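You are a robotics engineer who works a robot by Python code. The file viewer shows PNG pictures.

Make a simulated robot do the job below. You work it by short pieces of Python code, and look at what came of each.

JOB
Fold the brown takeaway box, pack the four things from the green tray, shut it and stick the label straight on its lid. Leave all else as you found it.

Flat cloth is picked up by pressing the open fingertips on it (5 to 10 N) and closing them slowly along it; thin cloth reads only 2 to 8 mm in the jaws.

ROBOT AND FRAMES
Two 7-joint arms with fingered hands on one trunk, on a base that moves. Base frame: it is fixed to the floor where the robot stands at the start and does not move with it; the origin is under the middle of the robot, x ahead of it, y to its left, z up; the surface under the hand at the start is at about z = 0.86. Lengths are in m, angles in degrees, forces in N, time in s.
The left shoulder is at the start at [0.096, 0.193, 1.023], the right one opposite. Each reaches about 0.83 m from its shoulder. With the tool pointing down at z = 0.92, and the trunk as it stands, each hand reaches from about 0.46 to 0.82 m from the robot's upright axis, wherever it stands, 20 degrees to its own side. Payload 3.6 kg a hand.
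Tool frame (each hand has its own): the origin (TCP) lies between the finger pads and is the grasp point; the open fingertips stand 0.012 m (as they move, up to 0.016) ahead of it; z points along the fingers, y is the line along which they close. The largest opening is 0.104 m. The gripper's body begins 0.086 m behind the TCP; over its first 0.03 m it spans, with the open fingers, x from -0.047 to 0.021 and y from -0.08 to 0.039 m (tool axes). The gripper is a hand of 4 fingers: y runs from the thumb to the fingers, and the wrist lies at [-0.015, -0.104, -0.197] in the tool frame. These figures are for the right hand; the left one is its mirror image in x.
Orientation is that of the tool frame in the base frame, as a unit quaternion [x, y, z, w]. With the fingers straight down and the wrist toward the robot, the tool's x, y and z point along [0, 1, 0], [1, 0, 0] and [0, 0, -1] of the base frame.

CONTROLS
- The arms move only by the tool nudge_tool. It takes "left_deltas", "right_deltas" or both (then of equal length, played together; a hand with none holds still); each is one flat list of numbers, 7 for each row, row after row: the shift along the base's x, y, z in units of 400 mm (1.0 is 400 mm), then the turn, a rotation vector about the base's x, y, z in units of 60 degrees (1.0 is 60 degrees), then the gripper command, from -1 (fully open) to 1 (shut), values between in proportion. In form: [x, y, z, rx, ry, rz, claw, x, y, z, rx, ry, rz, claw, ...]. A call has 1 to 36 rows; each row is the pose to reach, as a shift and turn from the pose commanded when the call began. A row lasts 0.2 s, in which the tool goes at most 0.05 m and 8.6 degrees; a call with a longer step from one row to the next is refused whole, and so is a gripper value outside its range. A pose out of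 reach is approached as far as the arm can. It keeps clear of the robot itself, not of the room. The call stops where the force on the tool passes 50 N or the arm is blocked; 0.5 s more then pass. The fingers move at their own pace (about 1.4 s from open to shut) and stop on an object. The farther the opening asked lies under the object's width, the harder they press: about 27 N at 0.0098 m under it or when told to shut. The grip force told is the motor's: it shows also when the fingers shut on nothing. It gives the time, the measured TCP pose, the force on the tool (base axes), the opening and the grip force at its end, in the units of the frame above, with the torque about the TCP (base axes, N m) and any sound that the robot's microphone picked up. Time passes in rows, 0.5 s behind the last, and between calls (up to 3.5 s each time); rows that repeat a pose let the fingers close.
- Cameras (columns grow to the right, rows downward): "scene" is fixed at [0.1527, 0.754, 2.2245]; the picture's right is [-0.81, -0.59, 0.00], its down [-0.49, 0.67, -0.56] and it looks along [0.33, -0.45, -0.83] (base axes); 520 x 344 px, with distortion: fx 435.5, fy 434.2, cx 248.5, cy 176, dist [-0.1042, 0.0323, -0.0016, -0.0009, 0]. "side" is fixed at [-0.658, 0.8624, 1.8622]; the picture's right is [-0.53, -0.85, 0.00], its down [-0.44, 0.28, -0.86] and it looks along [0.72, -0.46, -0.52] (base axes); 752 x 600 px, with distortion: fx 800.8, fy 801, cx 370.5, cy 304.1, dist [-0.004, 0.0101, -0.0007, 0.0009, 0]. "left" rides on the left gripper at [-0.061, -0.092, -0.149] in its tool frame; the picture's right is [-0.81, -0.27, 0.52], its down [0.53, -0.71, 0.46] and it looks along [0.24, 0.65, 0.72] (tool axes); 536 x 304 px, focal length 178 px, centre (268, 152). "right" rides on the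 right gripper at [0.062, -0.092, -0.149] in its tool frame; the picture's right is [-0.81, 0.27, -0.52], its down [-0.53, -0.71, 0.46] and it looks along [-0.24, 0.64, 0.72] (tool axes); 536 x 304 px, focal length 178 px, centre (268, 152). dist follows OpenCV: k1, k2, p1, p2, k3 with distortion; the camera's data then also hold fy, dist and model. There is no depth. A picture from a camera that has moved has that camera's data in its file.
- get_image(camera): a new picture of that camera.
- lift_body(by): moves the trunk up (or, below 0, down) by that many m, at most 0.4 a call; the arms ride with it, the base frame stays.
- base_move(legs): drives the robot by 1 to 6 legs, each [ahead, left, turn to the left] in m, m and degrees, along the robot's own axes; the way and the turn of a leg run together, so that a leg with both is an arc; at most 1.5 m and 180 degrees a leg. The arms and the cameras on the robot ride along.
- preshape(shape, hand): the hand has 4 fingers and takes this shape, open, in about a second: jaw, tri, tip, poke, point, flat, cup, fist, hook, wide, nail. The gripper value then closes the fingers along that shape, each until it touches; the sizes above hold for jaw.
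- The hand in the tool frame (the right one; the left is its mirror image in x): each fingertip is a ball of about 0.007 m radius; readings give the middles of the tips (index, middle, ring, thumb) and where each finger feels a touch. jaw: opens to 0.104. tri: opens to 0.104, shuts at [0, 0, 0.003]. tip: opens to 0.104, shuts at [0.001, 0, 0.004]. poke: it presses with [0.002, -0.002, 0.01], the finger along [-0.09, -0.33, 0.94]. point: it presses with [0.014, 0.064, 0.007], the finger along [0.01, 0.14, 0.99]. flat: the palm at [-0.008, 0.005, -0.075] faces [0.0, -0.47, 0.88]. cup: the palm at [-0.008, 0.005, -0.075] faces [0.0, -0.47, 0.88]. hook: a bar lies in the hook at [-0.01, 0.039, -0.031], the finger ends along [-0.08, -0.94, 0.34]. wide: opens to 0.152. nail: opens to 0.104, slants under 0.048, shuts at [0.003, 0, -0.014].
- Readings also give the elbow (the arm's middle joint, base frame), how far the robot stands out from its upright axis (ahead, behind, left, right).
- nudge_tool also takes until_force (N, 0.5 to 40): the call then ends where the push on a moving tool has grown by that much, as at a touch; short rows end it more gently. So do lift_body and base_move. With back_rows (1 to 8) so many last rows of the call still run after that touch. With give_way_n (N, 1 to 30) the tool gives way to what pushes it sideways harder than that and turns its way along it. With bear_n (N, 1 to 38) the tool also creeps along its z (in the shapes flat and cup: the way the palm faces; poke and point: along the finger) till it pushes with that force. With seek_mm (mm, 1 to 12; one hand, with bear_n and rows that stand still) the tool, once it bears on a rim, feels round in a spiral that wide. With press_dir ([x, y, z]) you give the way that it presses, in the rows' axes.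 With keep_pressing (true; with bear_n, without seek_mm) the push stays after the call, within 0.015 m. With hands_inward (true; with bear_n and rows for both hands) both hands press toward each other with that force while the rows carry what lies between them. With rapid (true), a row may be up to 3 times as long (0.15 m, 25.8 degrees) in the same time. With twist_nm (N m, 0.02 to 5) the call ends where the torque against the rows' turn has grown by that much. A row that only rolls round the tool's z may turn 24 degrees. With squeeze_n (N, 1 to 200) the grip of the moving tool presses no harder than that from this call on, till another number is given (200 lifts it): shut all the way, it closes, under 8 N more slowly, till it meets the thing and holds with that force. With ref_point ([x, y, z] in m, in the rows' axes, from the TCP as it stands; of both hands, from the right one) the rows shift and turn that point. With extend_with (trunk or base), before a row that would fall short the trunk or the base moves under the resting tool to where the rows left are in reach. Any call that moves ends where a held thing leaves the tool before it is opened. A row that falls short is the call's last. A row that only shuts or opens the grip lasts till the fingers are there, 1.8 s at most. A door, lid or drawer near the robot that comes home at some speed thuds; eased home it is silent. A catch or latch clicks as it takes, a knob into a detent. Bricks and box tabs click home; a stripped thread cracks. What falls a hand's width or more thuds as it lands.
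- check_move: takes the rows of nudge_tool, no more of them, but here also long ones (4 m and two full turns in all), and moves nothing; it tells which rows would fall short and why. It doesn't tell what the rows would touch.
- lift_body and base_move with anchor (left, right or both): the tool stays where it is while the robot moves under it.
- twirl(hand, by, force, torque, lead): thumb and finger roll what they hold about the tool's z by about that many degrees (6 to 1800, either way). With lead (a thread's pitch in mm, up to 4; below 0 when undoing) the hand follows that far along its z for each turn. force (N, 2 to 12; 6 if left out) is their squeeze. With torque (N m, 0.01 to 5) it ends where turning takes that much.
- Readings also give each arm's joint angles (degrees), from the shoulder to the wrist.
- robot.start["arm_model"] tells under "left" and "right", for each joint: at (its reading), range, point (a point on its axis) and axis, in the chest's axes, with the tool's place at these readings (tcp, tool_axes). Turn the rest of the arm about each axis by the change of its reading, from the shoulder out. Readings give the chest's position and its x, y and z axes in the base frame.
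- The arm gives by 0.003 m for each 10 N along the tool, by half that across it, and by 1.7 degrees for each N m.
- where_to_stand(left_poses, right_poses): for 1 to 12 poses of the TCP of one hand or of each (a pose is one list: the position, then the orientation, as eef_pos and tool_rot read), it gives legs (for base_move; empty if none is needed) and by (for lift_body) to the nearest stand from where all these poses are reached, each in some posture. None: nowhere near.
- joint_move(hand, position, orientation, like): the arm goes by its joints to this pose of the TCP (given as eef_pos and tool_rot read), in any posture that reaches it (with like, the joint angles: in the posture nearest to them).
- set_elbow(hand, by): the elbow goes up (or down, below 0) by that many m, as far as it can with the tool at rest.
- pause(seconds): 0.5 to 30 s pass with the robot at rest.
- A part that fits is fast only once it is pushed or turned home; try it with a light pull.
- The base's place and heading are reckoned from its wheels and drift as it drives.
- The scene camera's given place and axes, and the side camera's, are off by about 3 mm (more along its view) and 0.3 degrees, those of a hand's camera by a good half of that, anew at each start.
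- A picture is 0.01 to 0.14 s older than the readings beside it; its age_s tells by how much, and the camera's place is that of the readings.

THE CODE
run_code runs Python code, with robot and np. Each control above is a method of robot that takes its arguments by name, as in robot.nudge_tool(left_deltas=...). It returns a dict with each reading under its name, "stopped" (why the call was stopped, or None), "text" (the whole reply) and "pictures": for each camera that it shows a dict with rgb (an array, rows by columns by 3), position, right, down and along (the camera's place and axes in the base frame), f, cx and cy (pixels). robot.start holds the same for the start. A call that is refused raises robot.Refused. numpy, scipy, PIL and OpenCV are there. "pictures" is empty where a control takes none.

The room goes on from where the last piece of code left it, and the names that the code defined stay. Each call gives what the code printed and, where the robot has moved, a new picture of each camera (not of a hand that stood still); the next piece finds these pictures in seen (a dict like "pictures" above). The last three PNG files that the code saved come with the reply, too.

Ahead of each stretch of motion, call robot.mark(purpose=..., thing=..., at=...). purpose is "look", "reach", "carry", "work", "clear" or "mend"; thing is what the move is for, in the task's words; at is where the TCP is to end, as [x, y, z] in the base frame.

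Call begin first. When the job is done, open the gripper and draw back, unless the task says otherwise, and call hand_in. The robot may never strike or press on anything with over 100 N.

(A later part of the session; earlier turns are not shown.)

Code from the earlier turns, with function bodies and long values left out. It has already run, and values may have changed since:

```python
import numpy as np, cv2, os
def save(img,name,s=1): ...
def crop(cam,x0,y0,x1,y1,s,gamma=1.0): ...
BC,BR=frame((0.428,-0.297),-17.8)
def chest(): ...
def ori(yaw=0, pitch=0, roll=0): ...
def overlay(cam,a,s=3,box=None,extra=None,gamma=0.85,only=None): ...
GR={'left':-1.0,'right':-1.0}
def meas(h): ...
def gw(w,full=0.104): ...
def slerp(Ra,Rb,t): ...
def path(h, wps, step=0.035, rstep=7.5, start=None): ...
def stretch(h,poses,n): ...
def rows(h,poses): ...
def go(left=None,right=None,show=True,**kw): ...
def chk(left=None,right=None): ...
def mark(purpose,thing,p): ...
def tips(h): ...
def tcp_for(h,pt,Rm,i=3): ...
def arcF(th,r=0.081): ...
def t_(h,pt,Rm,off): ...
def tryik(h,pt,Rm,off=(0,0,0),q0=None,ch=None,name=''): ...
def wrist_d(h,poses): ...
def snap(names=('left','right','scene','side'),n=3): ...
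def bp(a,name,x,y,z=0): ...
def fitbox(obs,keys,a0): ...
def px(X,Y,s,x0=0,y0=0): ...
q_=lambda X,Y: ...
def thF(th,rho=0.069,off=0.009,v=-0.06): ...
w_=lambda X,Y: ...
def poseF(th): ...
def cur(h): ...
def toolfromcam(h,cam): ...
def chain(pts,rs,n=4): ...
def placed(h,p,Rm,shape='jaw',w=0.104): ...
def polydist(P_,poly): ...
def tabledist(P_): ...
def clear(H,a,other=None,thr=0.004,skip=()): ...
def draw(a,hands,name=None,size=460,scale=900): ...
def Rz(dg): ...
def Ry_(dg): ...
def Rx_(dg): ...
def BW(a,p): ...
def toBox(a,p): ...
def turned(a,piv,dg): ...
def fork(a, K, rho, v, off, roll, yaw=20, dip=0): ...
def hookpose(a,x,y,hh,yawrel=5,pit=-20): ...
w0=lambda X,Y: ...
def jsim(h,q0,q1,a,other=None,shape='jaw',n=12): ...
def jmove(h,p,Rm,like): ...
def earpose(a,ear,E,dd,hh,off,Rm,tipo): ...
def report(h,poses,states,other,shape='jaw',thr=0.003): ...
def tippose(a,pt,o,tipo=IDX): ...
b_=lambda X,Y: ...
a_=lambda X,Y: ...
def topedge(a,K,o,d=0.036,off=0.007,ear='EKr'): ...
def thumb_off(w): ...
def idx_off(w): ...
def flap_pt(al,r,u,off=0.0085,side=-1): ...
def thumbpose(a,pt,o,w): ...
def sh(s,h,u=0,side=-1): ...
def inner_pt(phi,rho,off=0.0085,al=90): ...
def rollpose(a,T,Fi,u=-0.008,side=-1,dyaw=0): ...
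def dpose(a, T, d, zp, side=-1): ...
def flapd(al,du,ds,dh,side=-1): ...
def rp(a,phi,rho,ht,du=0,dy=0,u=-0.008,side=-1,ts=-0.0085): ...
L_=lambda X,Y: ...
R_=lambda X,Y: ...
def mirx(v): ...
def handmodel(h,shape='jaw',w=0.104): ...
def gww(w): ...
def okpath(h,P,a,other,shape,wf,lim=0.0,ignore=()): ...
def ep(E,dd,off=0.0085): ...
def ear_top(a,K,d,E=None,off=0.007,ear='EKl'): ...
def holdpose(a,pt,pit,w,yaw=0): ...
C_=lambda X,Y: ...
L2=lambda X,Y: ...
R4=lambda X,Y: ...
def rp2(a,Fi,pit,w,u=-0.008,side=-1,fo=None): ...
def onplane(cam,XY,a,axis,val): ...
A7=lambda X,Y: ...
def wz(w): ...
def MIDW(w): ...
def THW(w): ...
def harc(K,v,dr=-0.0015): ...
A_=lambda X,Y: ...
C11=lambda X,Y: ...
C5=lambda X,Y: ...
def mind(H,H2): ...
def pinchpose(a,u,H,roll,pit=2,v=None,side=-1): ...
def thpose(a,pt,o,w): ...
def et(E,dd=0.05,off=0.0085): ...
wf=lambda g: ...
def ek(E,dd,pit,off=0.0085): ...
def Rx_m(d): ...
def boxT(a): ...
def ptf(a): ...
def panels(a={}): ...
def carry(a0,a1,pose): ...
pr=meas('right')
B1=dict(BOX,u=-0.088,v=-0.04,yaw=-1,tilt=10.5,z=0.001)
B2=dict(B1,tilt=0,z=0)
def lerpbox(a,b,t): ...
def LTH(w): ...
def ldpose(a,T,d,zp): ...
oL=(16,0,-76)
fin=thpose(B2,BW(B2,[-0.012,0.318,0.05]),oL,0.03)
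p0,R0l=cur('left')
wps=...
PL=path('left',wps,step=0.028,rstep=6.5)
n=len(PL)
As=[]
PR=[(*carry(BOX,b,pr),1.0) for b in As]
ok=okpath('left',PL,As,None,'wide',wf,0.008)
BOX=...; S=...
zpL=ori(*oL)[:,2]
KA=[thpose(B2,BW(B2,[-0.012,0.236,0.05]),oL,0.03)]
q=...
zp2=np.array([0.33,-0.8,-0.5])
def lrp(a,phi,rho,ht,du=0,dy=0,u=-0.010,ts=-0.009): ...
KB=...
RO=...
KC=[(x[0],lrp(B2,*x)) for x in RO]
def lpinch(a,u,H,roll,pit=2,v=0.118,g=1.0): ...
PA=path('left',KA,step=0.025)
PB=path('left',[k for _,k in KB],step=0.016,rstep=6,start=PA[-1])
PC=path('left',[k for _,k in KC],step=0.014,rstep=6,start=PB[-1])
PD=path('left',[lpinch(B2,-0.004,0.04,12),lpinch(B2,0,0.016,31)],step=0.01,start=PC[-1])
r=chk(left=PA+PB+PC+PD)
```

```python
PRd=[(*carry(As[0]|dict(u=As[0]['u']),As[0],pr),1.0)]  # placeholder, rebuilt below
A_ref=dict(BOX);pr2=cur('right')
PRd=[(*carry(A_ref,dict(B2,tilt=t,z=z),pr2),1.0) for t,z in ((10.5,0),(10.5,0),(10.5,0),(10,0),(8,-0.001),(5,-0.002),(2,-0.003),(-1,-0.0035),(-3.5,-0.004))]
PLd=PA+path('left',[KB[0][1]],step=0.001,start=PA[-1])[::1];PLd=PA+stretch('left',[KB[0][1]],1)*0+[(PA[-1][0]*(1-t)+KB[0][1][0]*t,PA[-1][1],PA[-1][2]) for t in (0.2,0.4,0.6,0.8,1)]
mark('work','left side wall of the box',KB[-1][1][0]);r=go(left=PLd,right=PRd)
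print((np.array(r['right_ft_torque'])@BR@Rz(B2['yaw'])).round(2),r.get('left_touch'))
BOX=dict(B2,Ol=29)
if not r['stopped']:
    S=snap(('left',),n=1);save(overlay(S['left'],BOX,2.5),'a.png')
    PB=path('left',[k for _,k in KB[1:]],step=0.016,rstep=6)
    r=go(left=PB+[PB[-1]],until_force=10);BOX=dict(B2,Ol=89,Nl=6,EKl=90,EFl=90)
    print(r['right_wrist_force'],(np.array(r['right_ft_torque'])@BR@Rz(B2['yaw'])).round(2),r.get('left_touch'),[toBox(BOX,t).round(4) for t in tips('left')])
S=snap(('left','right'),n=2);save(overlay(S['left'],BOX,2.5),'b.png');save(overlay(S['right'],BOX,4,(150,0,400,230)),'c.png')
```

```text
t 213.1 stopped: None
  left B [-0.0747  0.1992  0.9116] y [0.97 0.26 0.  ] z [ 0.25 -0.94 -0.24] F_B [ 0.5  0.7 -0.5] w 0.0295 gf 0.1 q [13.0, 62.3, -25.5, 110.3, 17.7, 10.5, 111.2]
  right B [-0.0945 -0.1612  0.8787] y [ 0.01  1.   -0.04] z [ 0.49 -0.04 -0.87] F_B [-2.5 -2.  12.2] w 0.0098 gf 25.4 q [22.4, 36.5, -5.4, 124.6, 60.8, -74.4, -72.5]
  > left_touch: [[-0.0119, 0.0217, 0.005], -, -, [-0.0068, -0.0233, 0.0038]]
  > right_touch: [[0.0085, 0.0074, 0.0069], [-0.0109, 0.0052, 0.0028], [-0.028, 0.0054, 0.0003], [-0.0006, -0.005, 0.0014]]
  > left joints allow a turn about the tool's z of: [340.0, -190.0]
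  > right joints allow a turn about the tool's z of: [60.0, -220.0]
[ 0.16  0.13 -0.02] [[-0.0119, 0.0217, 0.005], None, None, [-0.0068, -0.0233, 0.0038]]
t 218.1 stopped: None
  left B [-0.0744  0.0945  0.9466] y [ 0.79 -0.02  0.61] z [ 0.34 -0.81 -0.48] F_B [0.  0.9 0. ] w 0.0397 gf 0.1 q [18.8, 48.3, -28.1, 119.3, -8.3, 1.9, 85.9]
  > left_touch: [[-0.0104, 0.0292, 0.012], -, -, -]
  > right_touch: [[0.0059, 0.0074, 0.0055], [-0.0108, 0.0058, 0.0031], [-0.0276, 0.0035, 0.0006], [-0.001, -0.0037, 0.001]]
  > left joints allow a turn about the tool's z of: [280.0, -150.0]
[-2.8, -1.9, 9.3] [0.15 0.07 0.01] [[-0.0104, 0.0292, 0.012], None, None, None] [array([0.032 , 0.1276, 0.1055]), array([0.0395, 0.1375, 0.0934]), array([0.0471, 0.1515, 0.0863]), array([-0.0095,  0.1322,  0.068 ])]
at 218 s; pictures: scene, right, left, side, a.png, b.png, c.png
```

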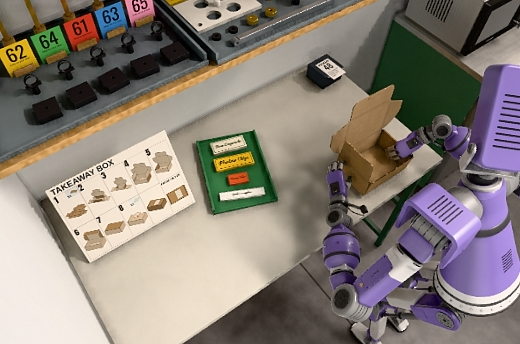

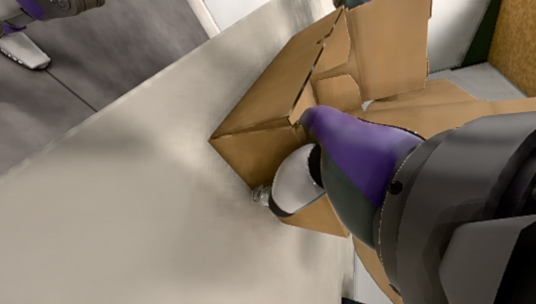

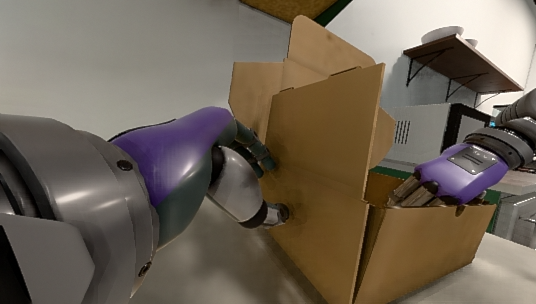

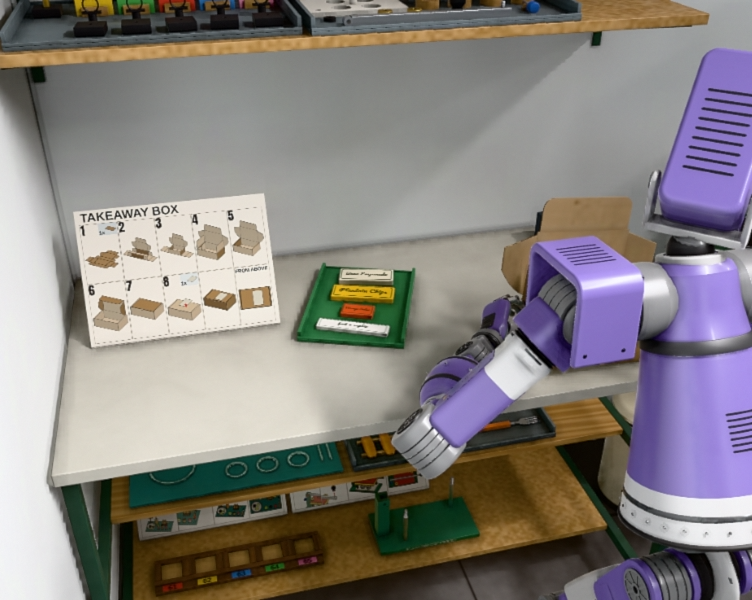

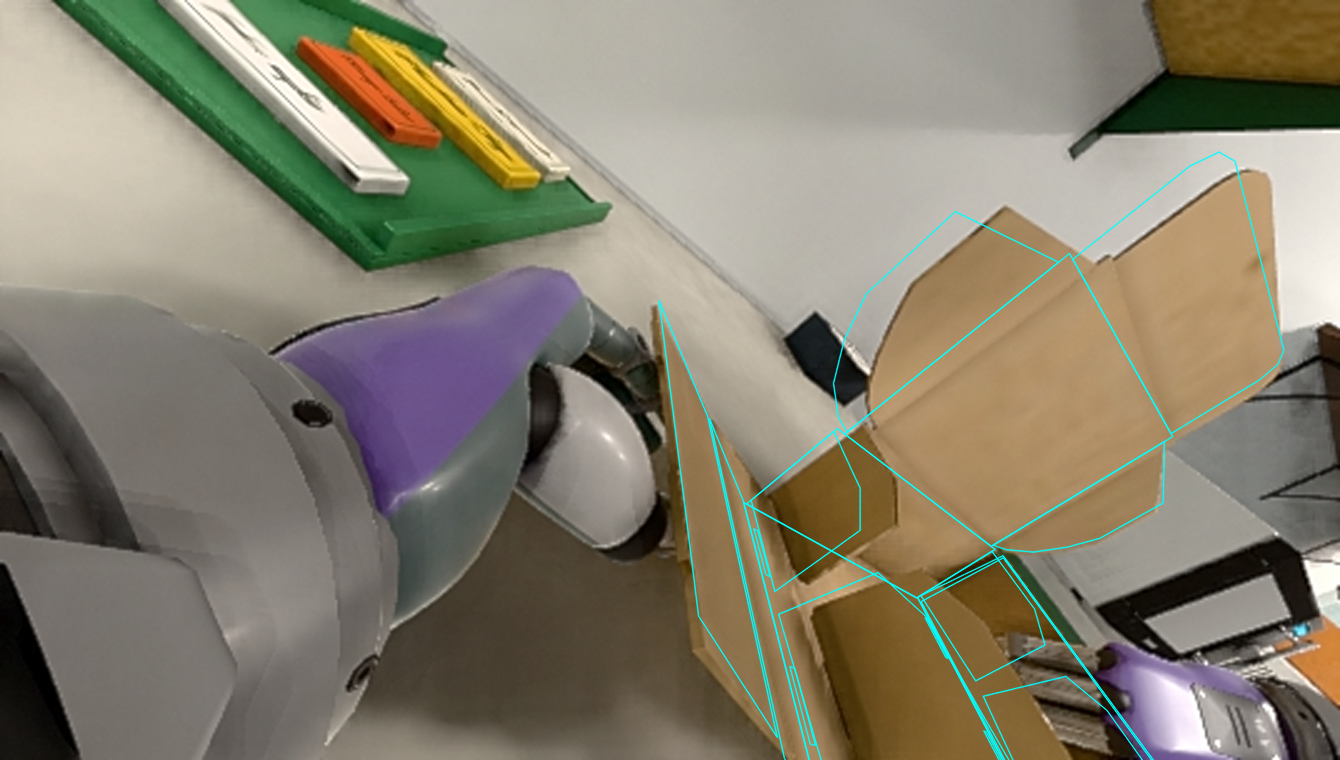

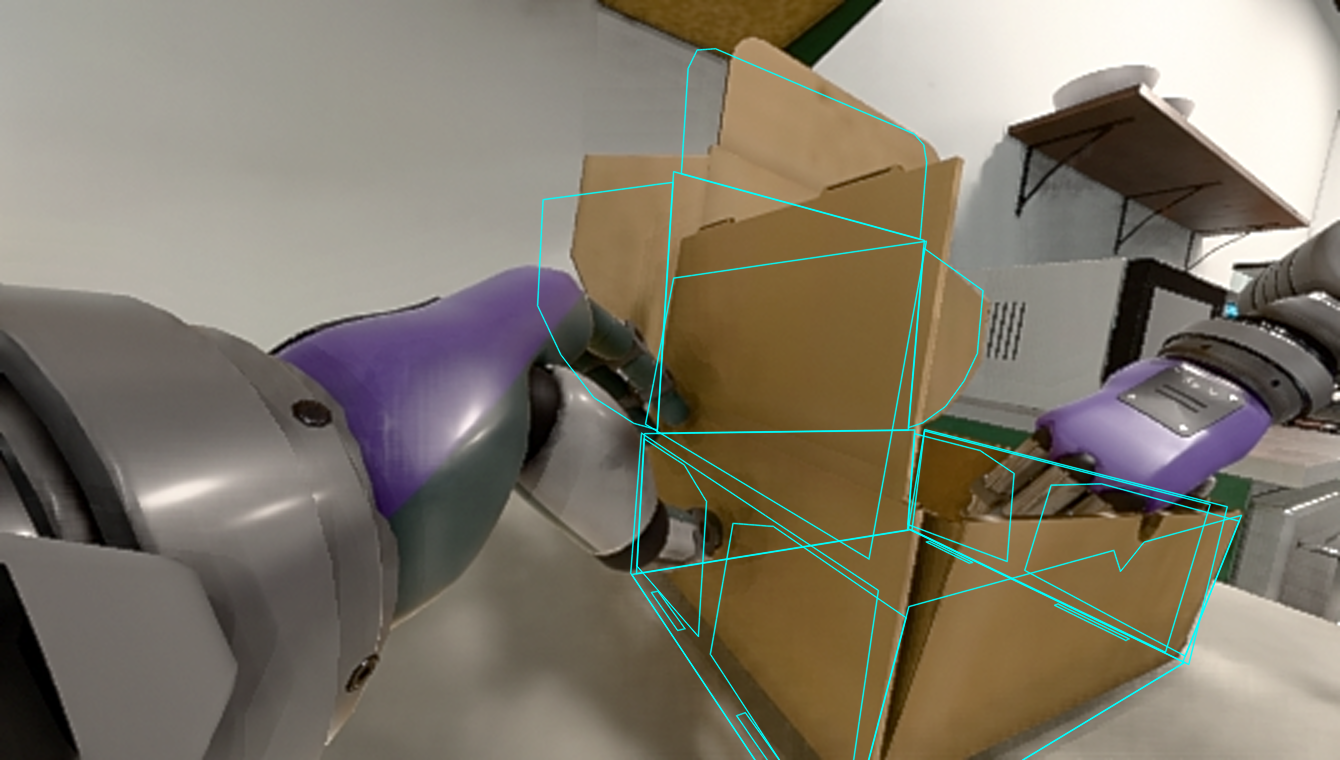

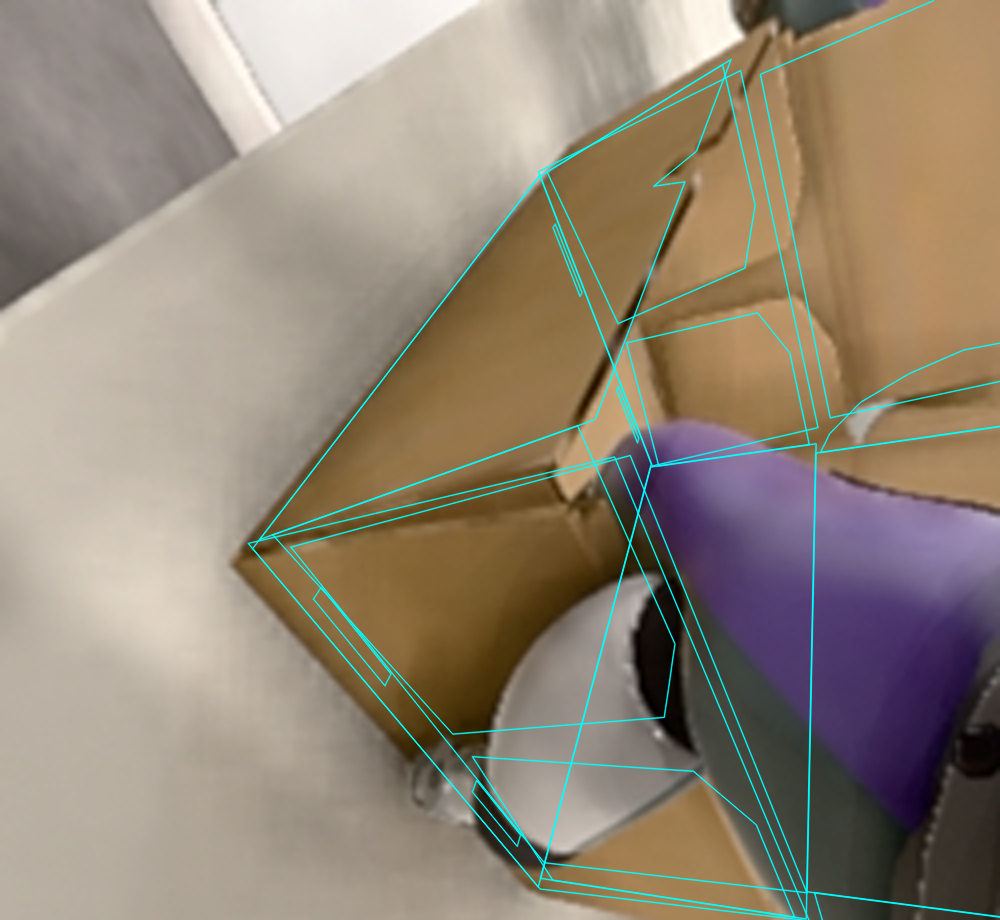

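```python
c=S['left'];cr=S['right'];C4=lambda X,Y:px(X,Y,4,150,0)
obs=[(c,'Nl',(-.071,.29),L2(955,158)),(c,'Nl',(.071,.29),L2(682,240)),(c,'L',(.308,.11),L2(710,147)),(c,'Wl',(.277,.181),L2(584,155)),(c,'F',(-.158,.118),L2(950,517)),(c,'F',(-.158,-.118),L2(1238,510)),(c,'floor',(-.0765,-.121),L2(1185,660)),(c,'Ol',(-.078,.204),L2(917,512)),
(cr,'floor',(-.078,-.121),C4(237,563)),(cr,'floor',(-.078,.121),C4(567,150)),(cr,'F',(-.158,.118),C4(772,25)),(cr,'F',(-.158,-.118),C4(558,468))]
a=fitbox(obs,['u','v','yaw','tilt','Ol','Nl','K','F'],dict(BOX,tilt=4))
save(overlay(c,a,2.5),'a.png');print([toBox(a,t).round(4) for t in tips('right')])
```

```text
{'u': -0.0883, 'v': -0.0433, 'yaw': -0.5073, 'tilt': 4.7284, 'Ol': 86.3658, 'Nl': 1.0634, 'K': 84.7684, 'F': 85.7458} res [-0.1 -0.1  0.3 -0.2  0.7  0.4  1.1  1.4  1.7  3.1  2.3  0.8  0.1 -0.2 -0.  -0.2  1.  -1.1  2.7  0.2  4.   2.6  6.4  0.5]
[array([-0.01  , -0.108 ,  0.0127]), array([ 0.0041, -0.1083,  0.0193]), array([ 0.0183, -0.1077,  0.0305]), array([-0.0052, -0.127 ,  0.0181])]
at 218 s; pictures: a.png
```

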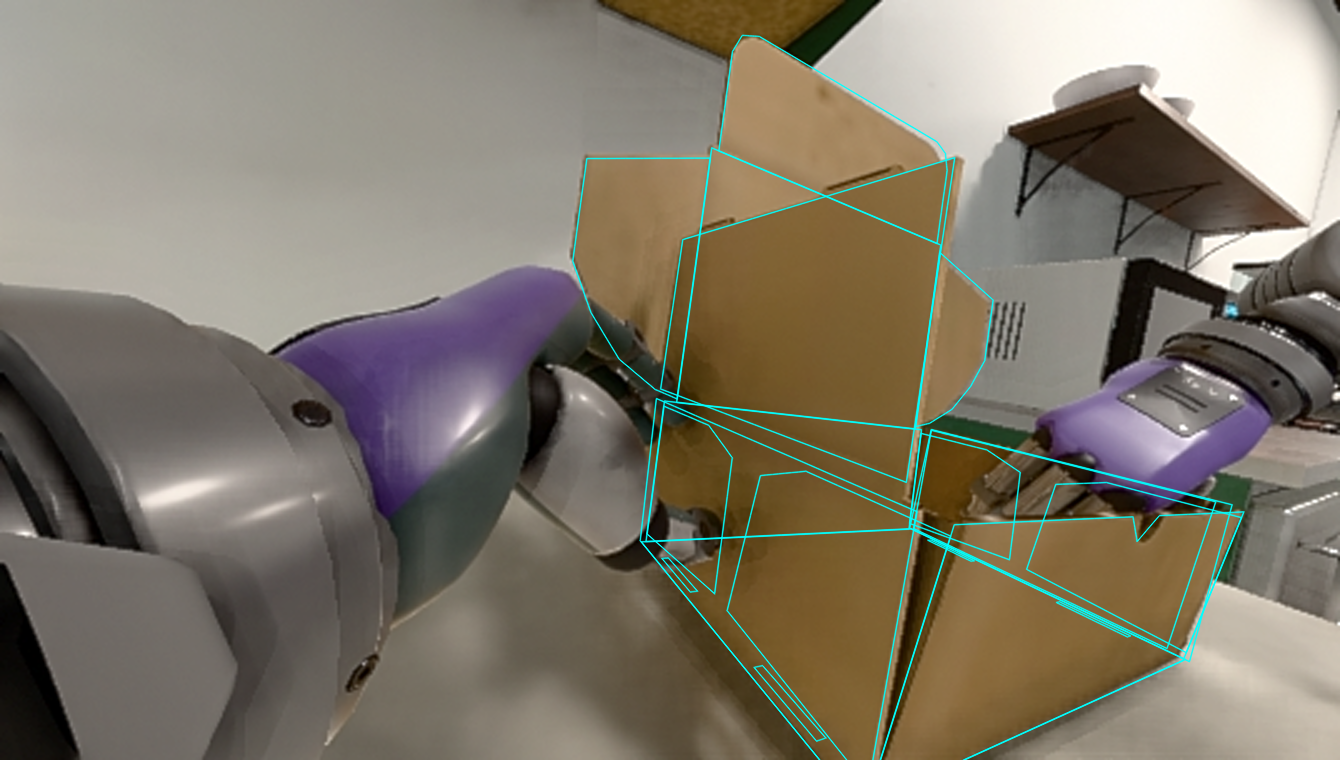

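```python
BOX=dict(a);pr3=cur('right');A_ref=dict(BOX,tilt=0)
PRd=[(*carry(A_ref,dict(A_ref,tilt=-t),pr3),1.0) for t in (1.5,3,4.5,6,7,7)]
pl,Rl=cur('left')
PLd=[(pl+Rz(BOX['yaw'])@np.array([0,0.002,-0.006])*t,Rl,GR['left']) for t in (0.25,0.5,0.75,1,1,1)]
mark('work','left side wall of the box',PLd[-1][0]);r=go(left=PLd,right=PRd)
print((np.array(r['right_ft_torque'])@BR@Rz(B2['yaw'])).round(2),r.get('left_touch'),[toBox(BOX,t).round(4) for t in tips('left')])
S=snap(('left','right'),n=2);save(overlay(S['left'],dict(BOX,tilt=0,Ol=88),2.5),'b.png');save(overlay(S['right'],dict(BOX,tilt=0,Ol=88),4,(150,0,400,230)),'c.png')
```

```text
t 219.7 stopped: None
  left B [-0.0742  0.0955  0.9426] y [ 0.79 -0.02  0.61] z [ 0.35 -0.81 -0.48] F_B [0.2 3.7 0.5] w 0.0389 gf 0.0 q [18.2, 47.8, -27.7, 118.4, -8.4, 2.9, 85.6]
  right B [-0.0944 -0.159   0.8777] y [ 0.    0.99 -0.16] z [ 0.49 -0.14 -0.86] F_B [-2.4 -3.6 11. ] w 0.01 gf 24.9 q [25.5, 36.0, -9.9, 126.4, 53.1, -79.1, -69.2]
  > left_touch: [[-0.0104, 0.0283, 0.0118], -, -, -]
  > right_touch: [[0.0062, 0.0073, 0.0062], [-0.0097, 0.0054, 0.0038], [-0.027, 0.003, 0.0], [-0.0023, -0.0047, 0.0004]]
  > left joints allow a turn about the tool's z of: [280.0, -150.0]
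  > right joints allow a turn about the tool's z of: [70.0, -210.0]
[ 0.34 -0.01 -0.01] [[-0.0104, 0.0283, 0.0118], None, None, None] [array([0.0336, 0.1315, 0.1   ]), array([0.0412, 0.1416, 0.0895]), array([0.0488, 0.1556, 0.0823]), array([-0.0078,  0.1365,  0.064 ])]
at 220 s; pictures: scene, right, left, side, b.png, c.png
```

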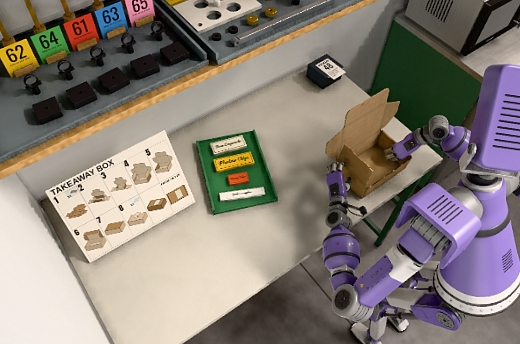

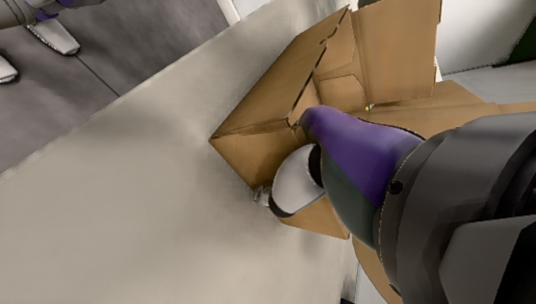

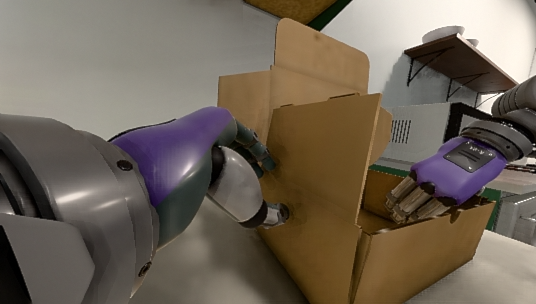

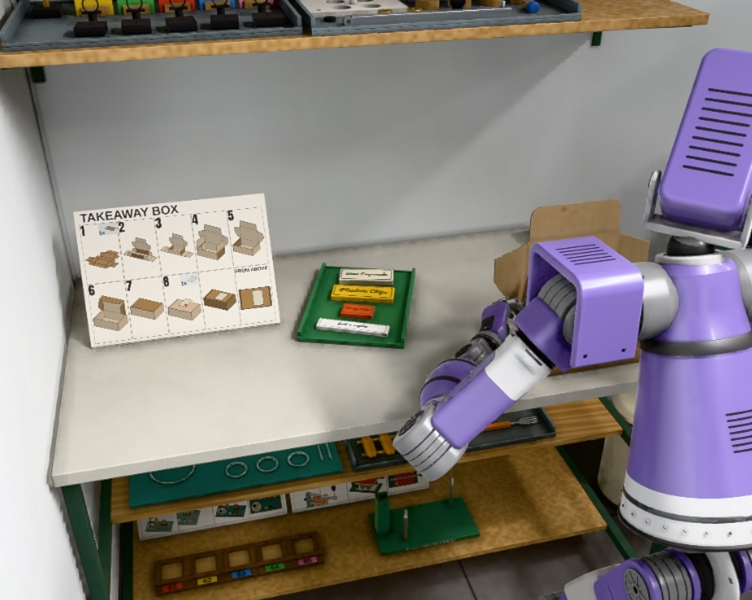

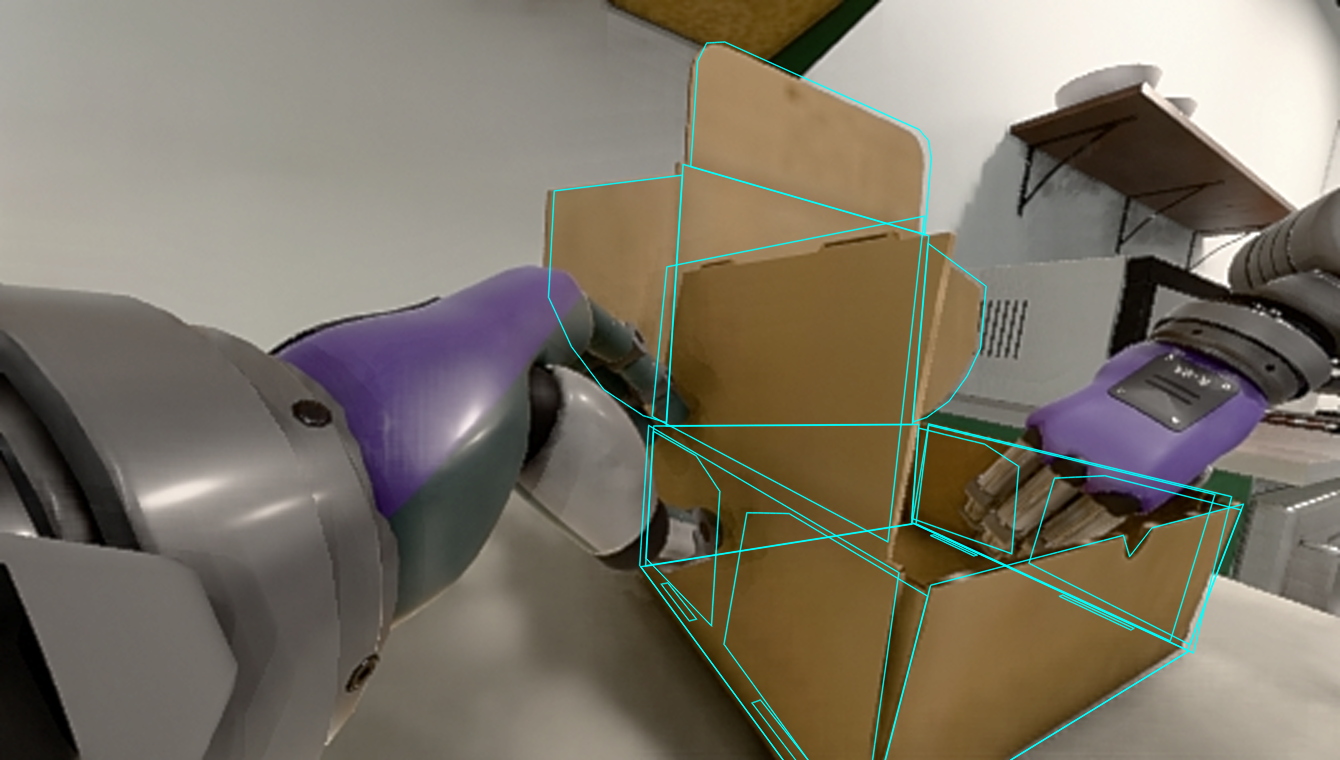

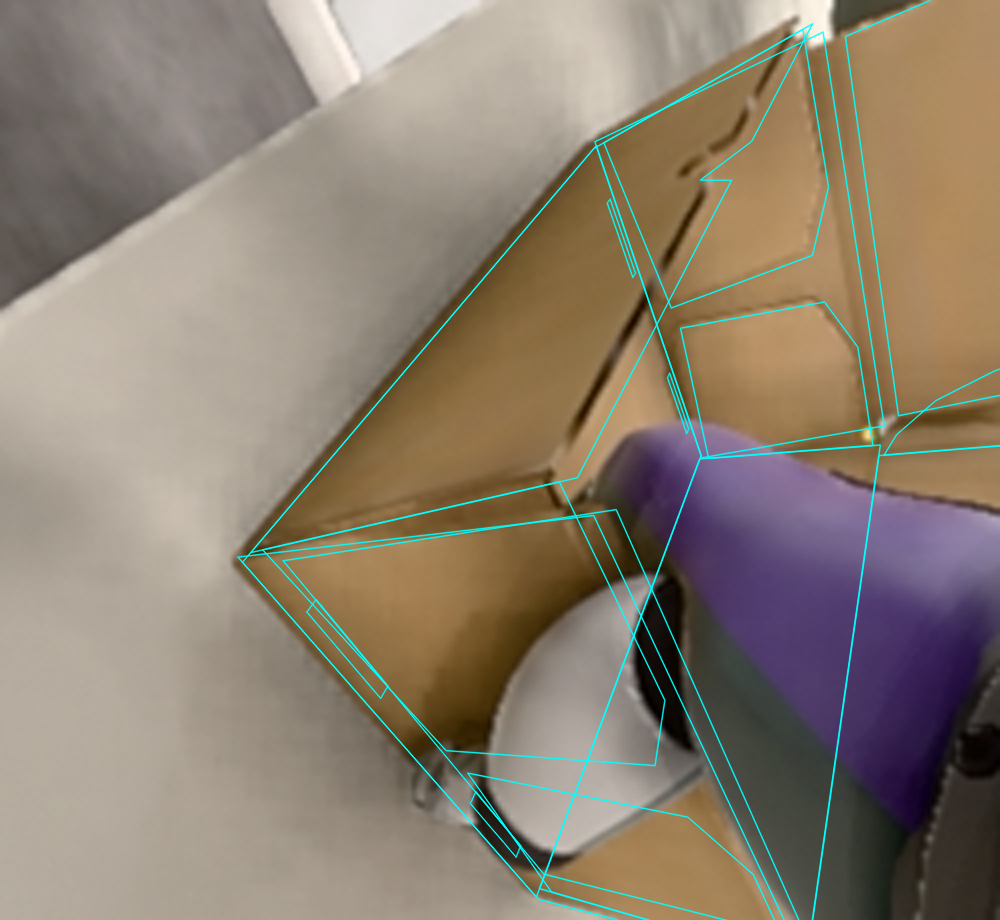

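```python
BOX=dict(BOX,tilt=0,v=-0.0425,Ol=89,Nl=7)
RO=((7,0.03,0.071,0.044,26,-0.02),(16,0.042,0.072,0.042,24,-0.022),(31,0.045,0.071,0.027,19,-0.018),(46,0.045,0.068,0.012,13,-0.014),(62,0.044,0.064,0.002,7,-0.011),(78,0.042,0.06,0,3),(92,0.04,0.057,0,0),(106,0.04,0.058,0,0),(121,0.04,0.058,0,0),(135,0.041,0.056,0,0),(148,0.043,0.052,0,0))
KC=[(x[0],lrp(BOX,*x)) for x in RO]
print([round((k[0]+k[1]@np.array([0.015,-0.104,-0.197]))[2],3) for _,k in KC])
HR=placed('right',*meas('right'),'jaw',0.004)
ok=okpath('left',[k for _,k in KC],[dict(BOX,Ol=90,Nl=ph) for ph,_ in KC],HR,'jaw',wf,0.004,ignore=('-Nl','thumb-Ol','thumb-EFl','thumb-EKl'))
PC=path('left',[k for _,k in KC],step=0.014,rstep=6);print(len(PC))
pr3=cur('right');A_ref=dict(BOX)
PRd=[(*carry(A_ref,dict(A_ref,tilt=-min(2.5,0.9*(i+1))),pr3),1.0) for i in range(len(PC))]
r=chk(left=PC,right=PRd)
if ok and 'every row' in r['text']:
    mark('work','left inner wall of the box',PC[-1][0]);r=go(left=PC,right=PRd,until_force=14)
    print((np.array(r['right_ft_torque'])@BR@Rz(B2['yaw'])).round(2),r.get('left_touch'),[toBox(BOX,t).round(4) for t in tips('left')])
    S=snap(('left','right'),n=2);A1=dict(BOX,Ol=90,Nl=148);save(overlay(S['left'],A1,2.5),'b.png');save(overlay(S['right'],A1,4,(150,0,400,230)),'c.png')
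```

```text
[np.float64(0.97), np.float64(0.969), np.float64(0.971), np.float64(0.984), np.float64(1.007), np.float64(1.027), np.float64(1.04), np.float64(1.067), np.float64(1.09), np.float64(1.104), np.float64(1.11)]
26
every row is in reach
left fingertips at the last pose, as now bent (base frame): [[0.342, -0.229, 0.912], [0.358, -0.235, 0.912], [0.374, -0.241, 0.916], [0.365, -0.179, 0.913]]
right fingertips at the last pose, as now bent (base frame): [[0.288, -0.408, 0.866], [0.303, -0.411, 0.873], [0.314, -0.414, 0.884], [0.287, -0.426, 0.874]]
t 225.7 stopped: None
  left B [-0.0966  0.0669  0.9178] y [-0.01 -1.    0.01] z [ 0.   -0.01 -1.  ] F_B [-0.9  1.7  5.4] w 0.0338 gf 7.9 q [86.9, 45.7, -76.5, 109.3, -88.5, 58.1, 144.9]
  right B [-0.0947 -0.1574  0.8773] y [ 0.01  0.98 -0.19] z [ 0.48 -0.17 -0.86] F_B [-2.8 -6.1 12.3] w 0.0096 gf 25.3 q [27.0, 35.8, -11.7, 126.9, 50.7, -81.0, -67.7]
  > left_touch: [[-0.0055, 0.0169, 0.0059], [0.0128, 0.0176, 0.0086], [0.0278, 0.014, 0.004], [-0.001, -0.0159, 0.0019]]
  > right_touch: [[0.0071, 0.008, 0.0059], [-0.0116, 0.0055, 0.0032], [-0.0266, 0.003, 0.0], [-0.002, -0.004, 0.0014]]
  > left joints allow a turn about the tool's z of: [330.0, -20.0]
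  > right joints allow a turn about the tool's z of: [70.0, -210.0]
[0.62 0.13 0.25] [[-0.0055, 0.0169, 0.0059], [0.0128, 0.0176, 0.0086], [0.0278, 0.014, 0.004], [-0.001, -0.0159, 0.0019]] [array([-0.0153,  0.0876,  0.0547]), array([0.0021, 0.0873, 0.0532]), array([0.0187, 0.0902, 0.058 ]), array([-0.0092,  0.1308,  0.055 ])]
at 226 s; pictures: scene, left, side, b.png, c.png
```

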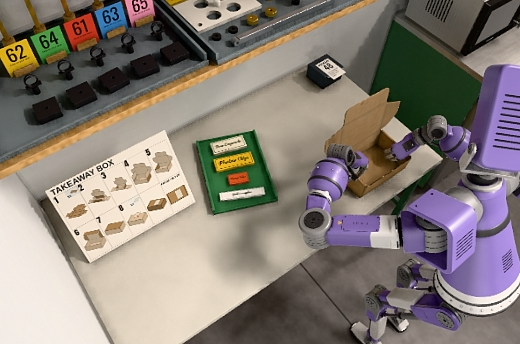

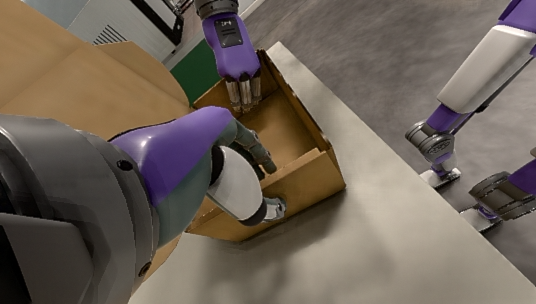

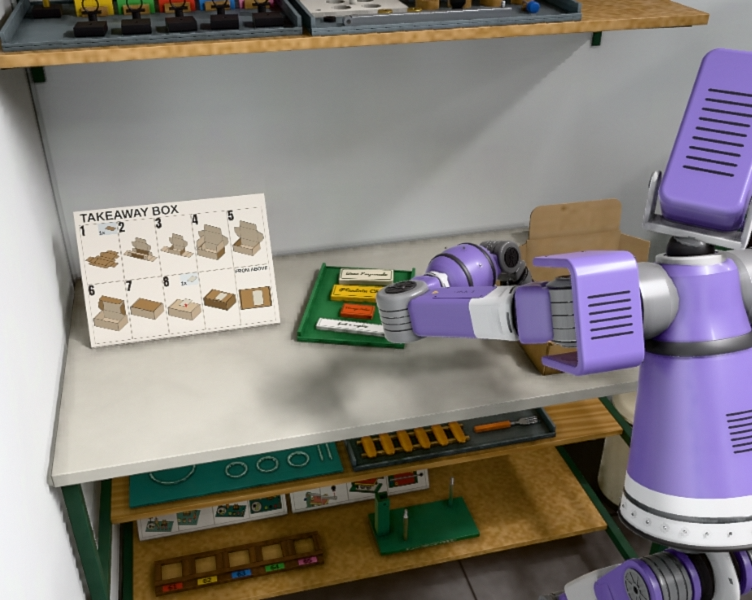

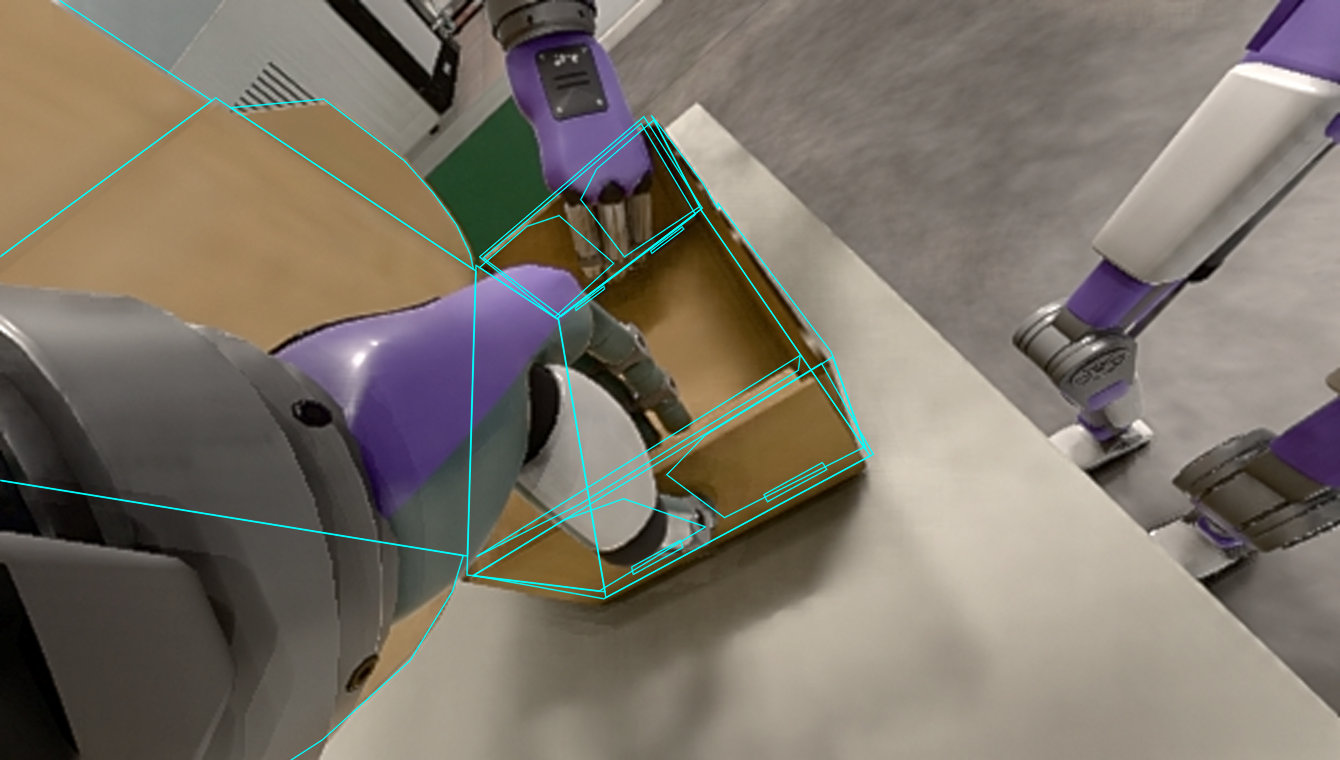

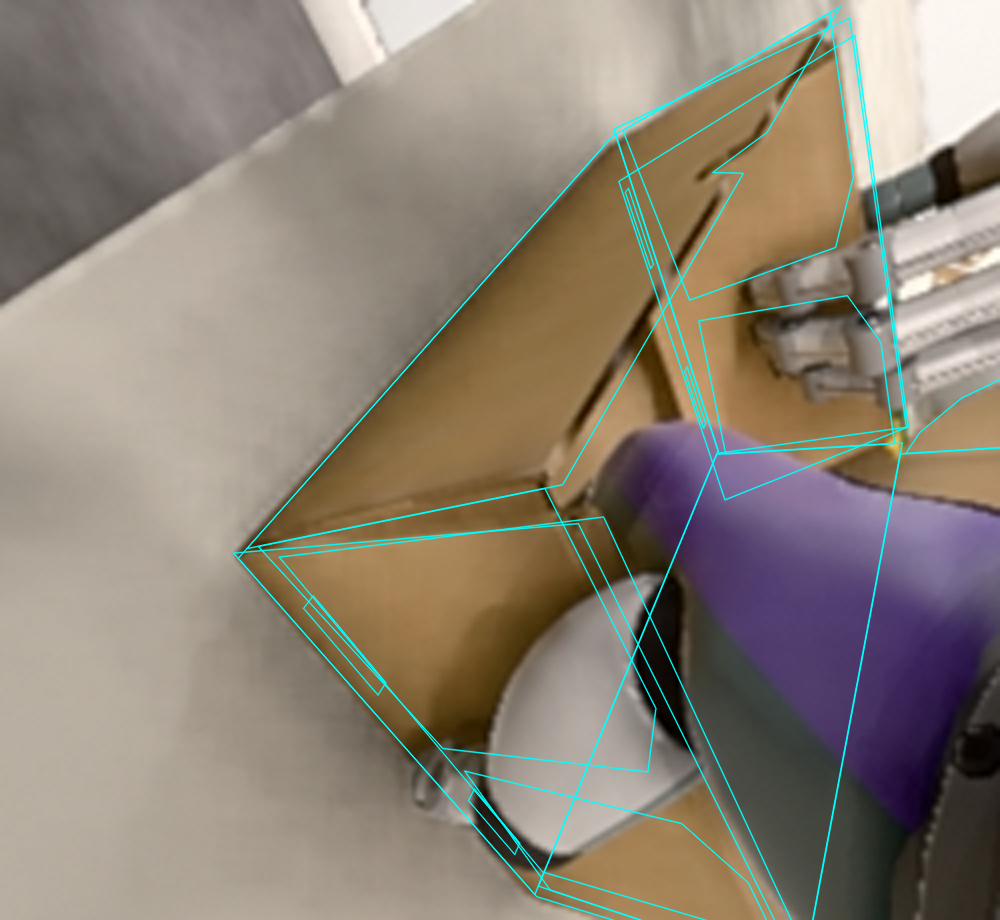

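```python
BOX=dict(BOX,v=-0.0412,yaw=0.3,Ol=90,Nl=148)
T0=toBox(BOX,tips('left')[3]);print(T0)
KEY=[]
for w,dh,roll in ((0.025,-0.002,1),(0.02,-0.004,2),(0.015,-0.006,4),(0.01,-0.008,6),(0.005,-0.010,8),(0.0,-0.012,10)):
    Rm=Rz(BOX['yaw'])@ori(-90,1,roll);KEY.append((BW(BOX,T0+[-dh*0.3,-0.001,dh])-Rm@THW(max(w+0.002,0.006)),Rm,gww(w)))
print(toBox(BOX,KEY[-1][0]),toBox(BOX,lpinch(BOX,0,0.04,10)[0]))
PD=KEY+path('left',[lpinch(BOX,-0.001,0.031,20),lpinch(BOX,0.002,0.022,28)],step=0.004,rstep=3.5,start=KEY[-1])
PE=path('left',[lpinch(BOX,0.001,0.009,29),lpinch(BOX,0.001,0.003,34)],step=0.0016,rstep=0.9,start=PD[-1])
r=chk(left=PD+PE)
if 'every row' in r['text']:
    mark('work','left inner wall of the box',PE[-1][0]);r=go(left=PD,squeeze_n=10,until_force=18)
    print(r.get('left_touch'),[toBox(BOX,t).round(4) for t in tips('left')],(np.array(r['left_ft_torque'])@BR@Rz(BOX['yaw'])).round(2))
    S=snap(('left','right'),n=2);A1=dict(BOX,Ol=90,Nl=180);save(overlay(S['left'],A1,2.5),'b.png');save(crop(S['right'],250,0,420,150,7,0.75),'c.png')
```

```text
[-0.0074  0.1296  0.055 ]
[-0.0042  0.1177  0.0453] [-0.0003  0.1201  0.0419]
every row is in reach
left fingertips at the last pose, as now bent (base frame): [[0.359, -0.212, 0.861], [0.373, -0.217, 0.869], [0.385, -0.219, 0.882], [0.376, -0.176, 0.864]]
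t 229.0 stopped: stopped in row 11 (left hand): the force on the tool changed by as much as was asked; the commanded pose now lies on the row's line, as far along as the tool got
  left B [-0.0916  0.0769  0.9068] y [-0.01 -1.    0.04] z [ 0.3  -0.04 -0.95] F_B [-0.3  0.4  1.2] w 0.0186 gf 10.1 q [81.1, 52.6, -76.8, 120.9, -109.7, 46.5, 148.9]
  > left_touch: [[-0.0051, 0.0113, 0.004], [0.0113, 0.0107, 0.0052], -, [0.0001, -0.0096, 0.0022]]
  > right_touch: [[0.0063, 0.0086, 0.0055], [-0.0107, 0.0062, 0.0044], [-0.0279, 0.0028, 0.0014], [-0.0021, -0.0045, -0.0002]]
  > left joints allow a turn about the tool's z of: [270.0, -50.0]
  > stopped in row 11 (left hand): the force on the tool changed by as much as was asked; the commanded pose now lies on the row's line, as far along as the tool got
[[-0.0051, 0.0113, 0.004], [0.0113, 0.0107, 0.0052], None, [0.0001, -0.0096, 0.0022]] [array([-0.0072,  0.1017,  0.0425]), array([0.0081, 0.103 , 0.0465]), array([0.0229, 0.1019, 0.0556]), array([-0.0026,  0.1323,  0.0442])] [-0.03  0.01  0.  ]
at 229 s; pictures: scene, left, side, b.png, c.png
```

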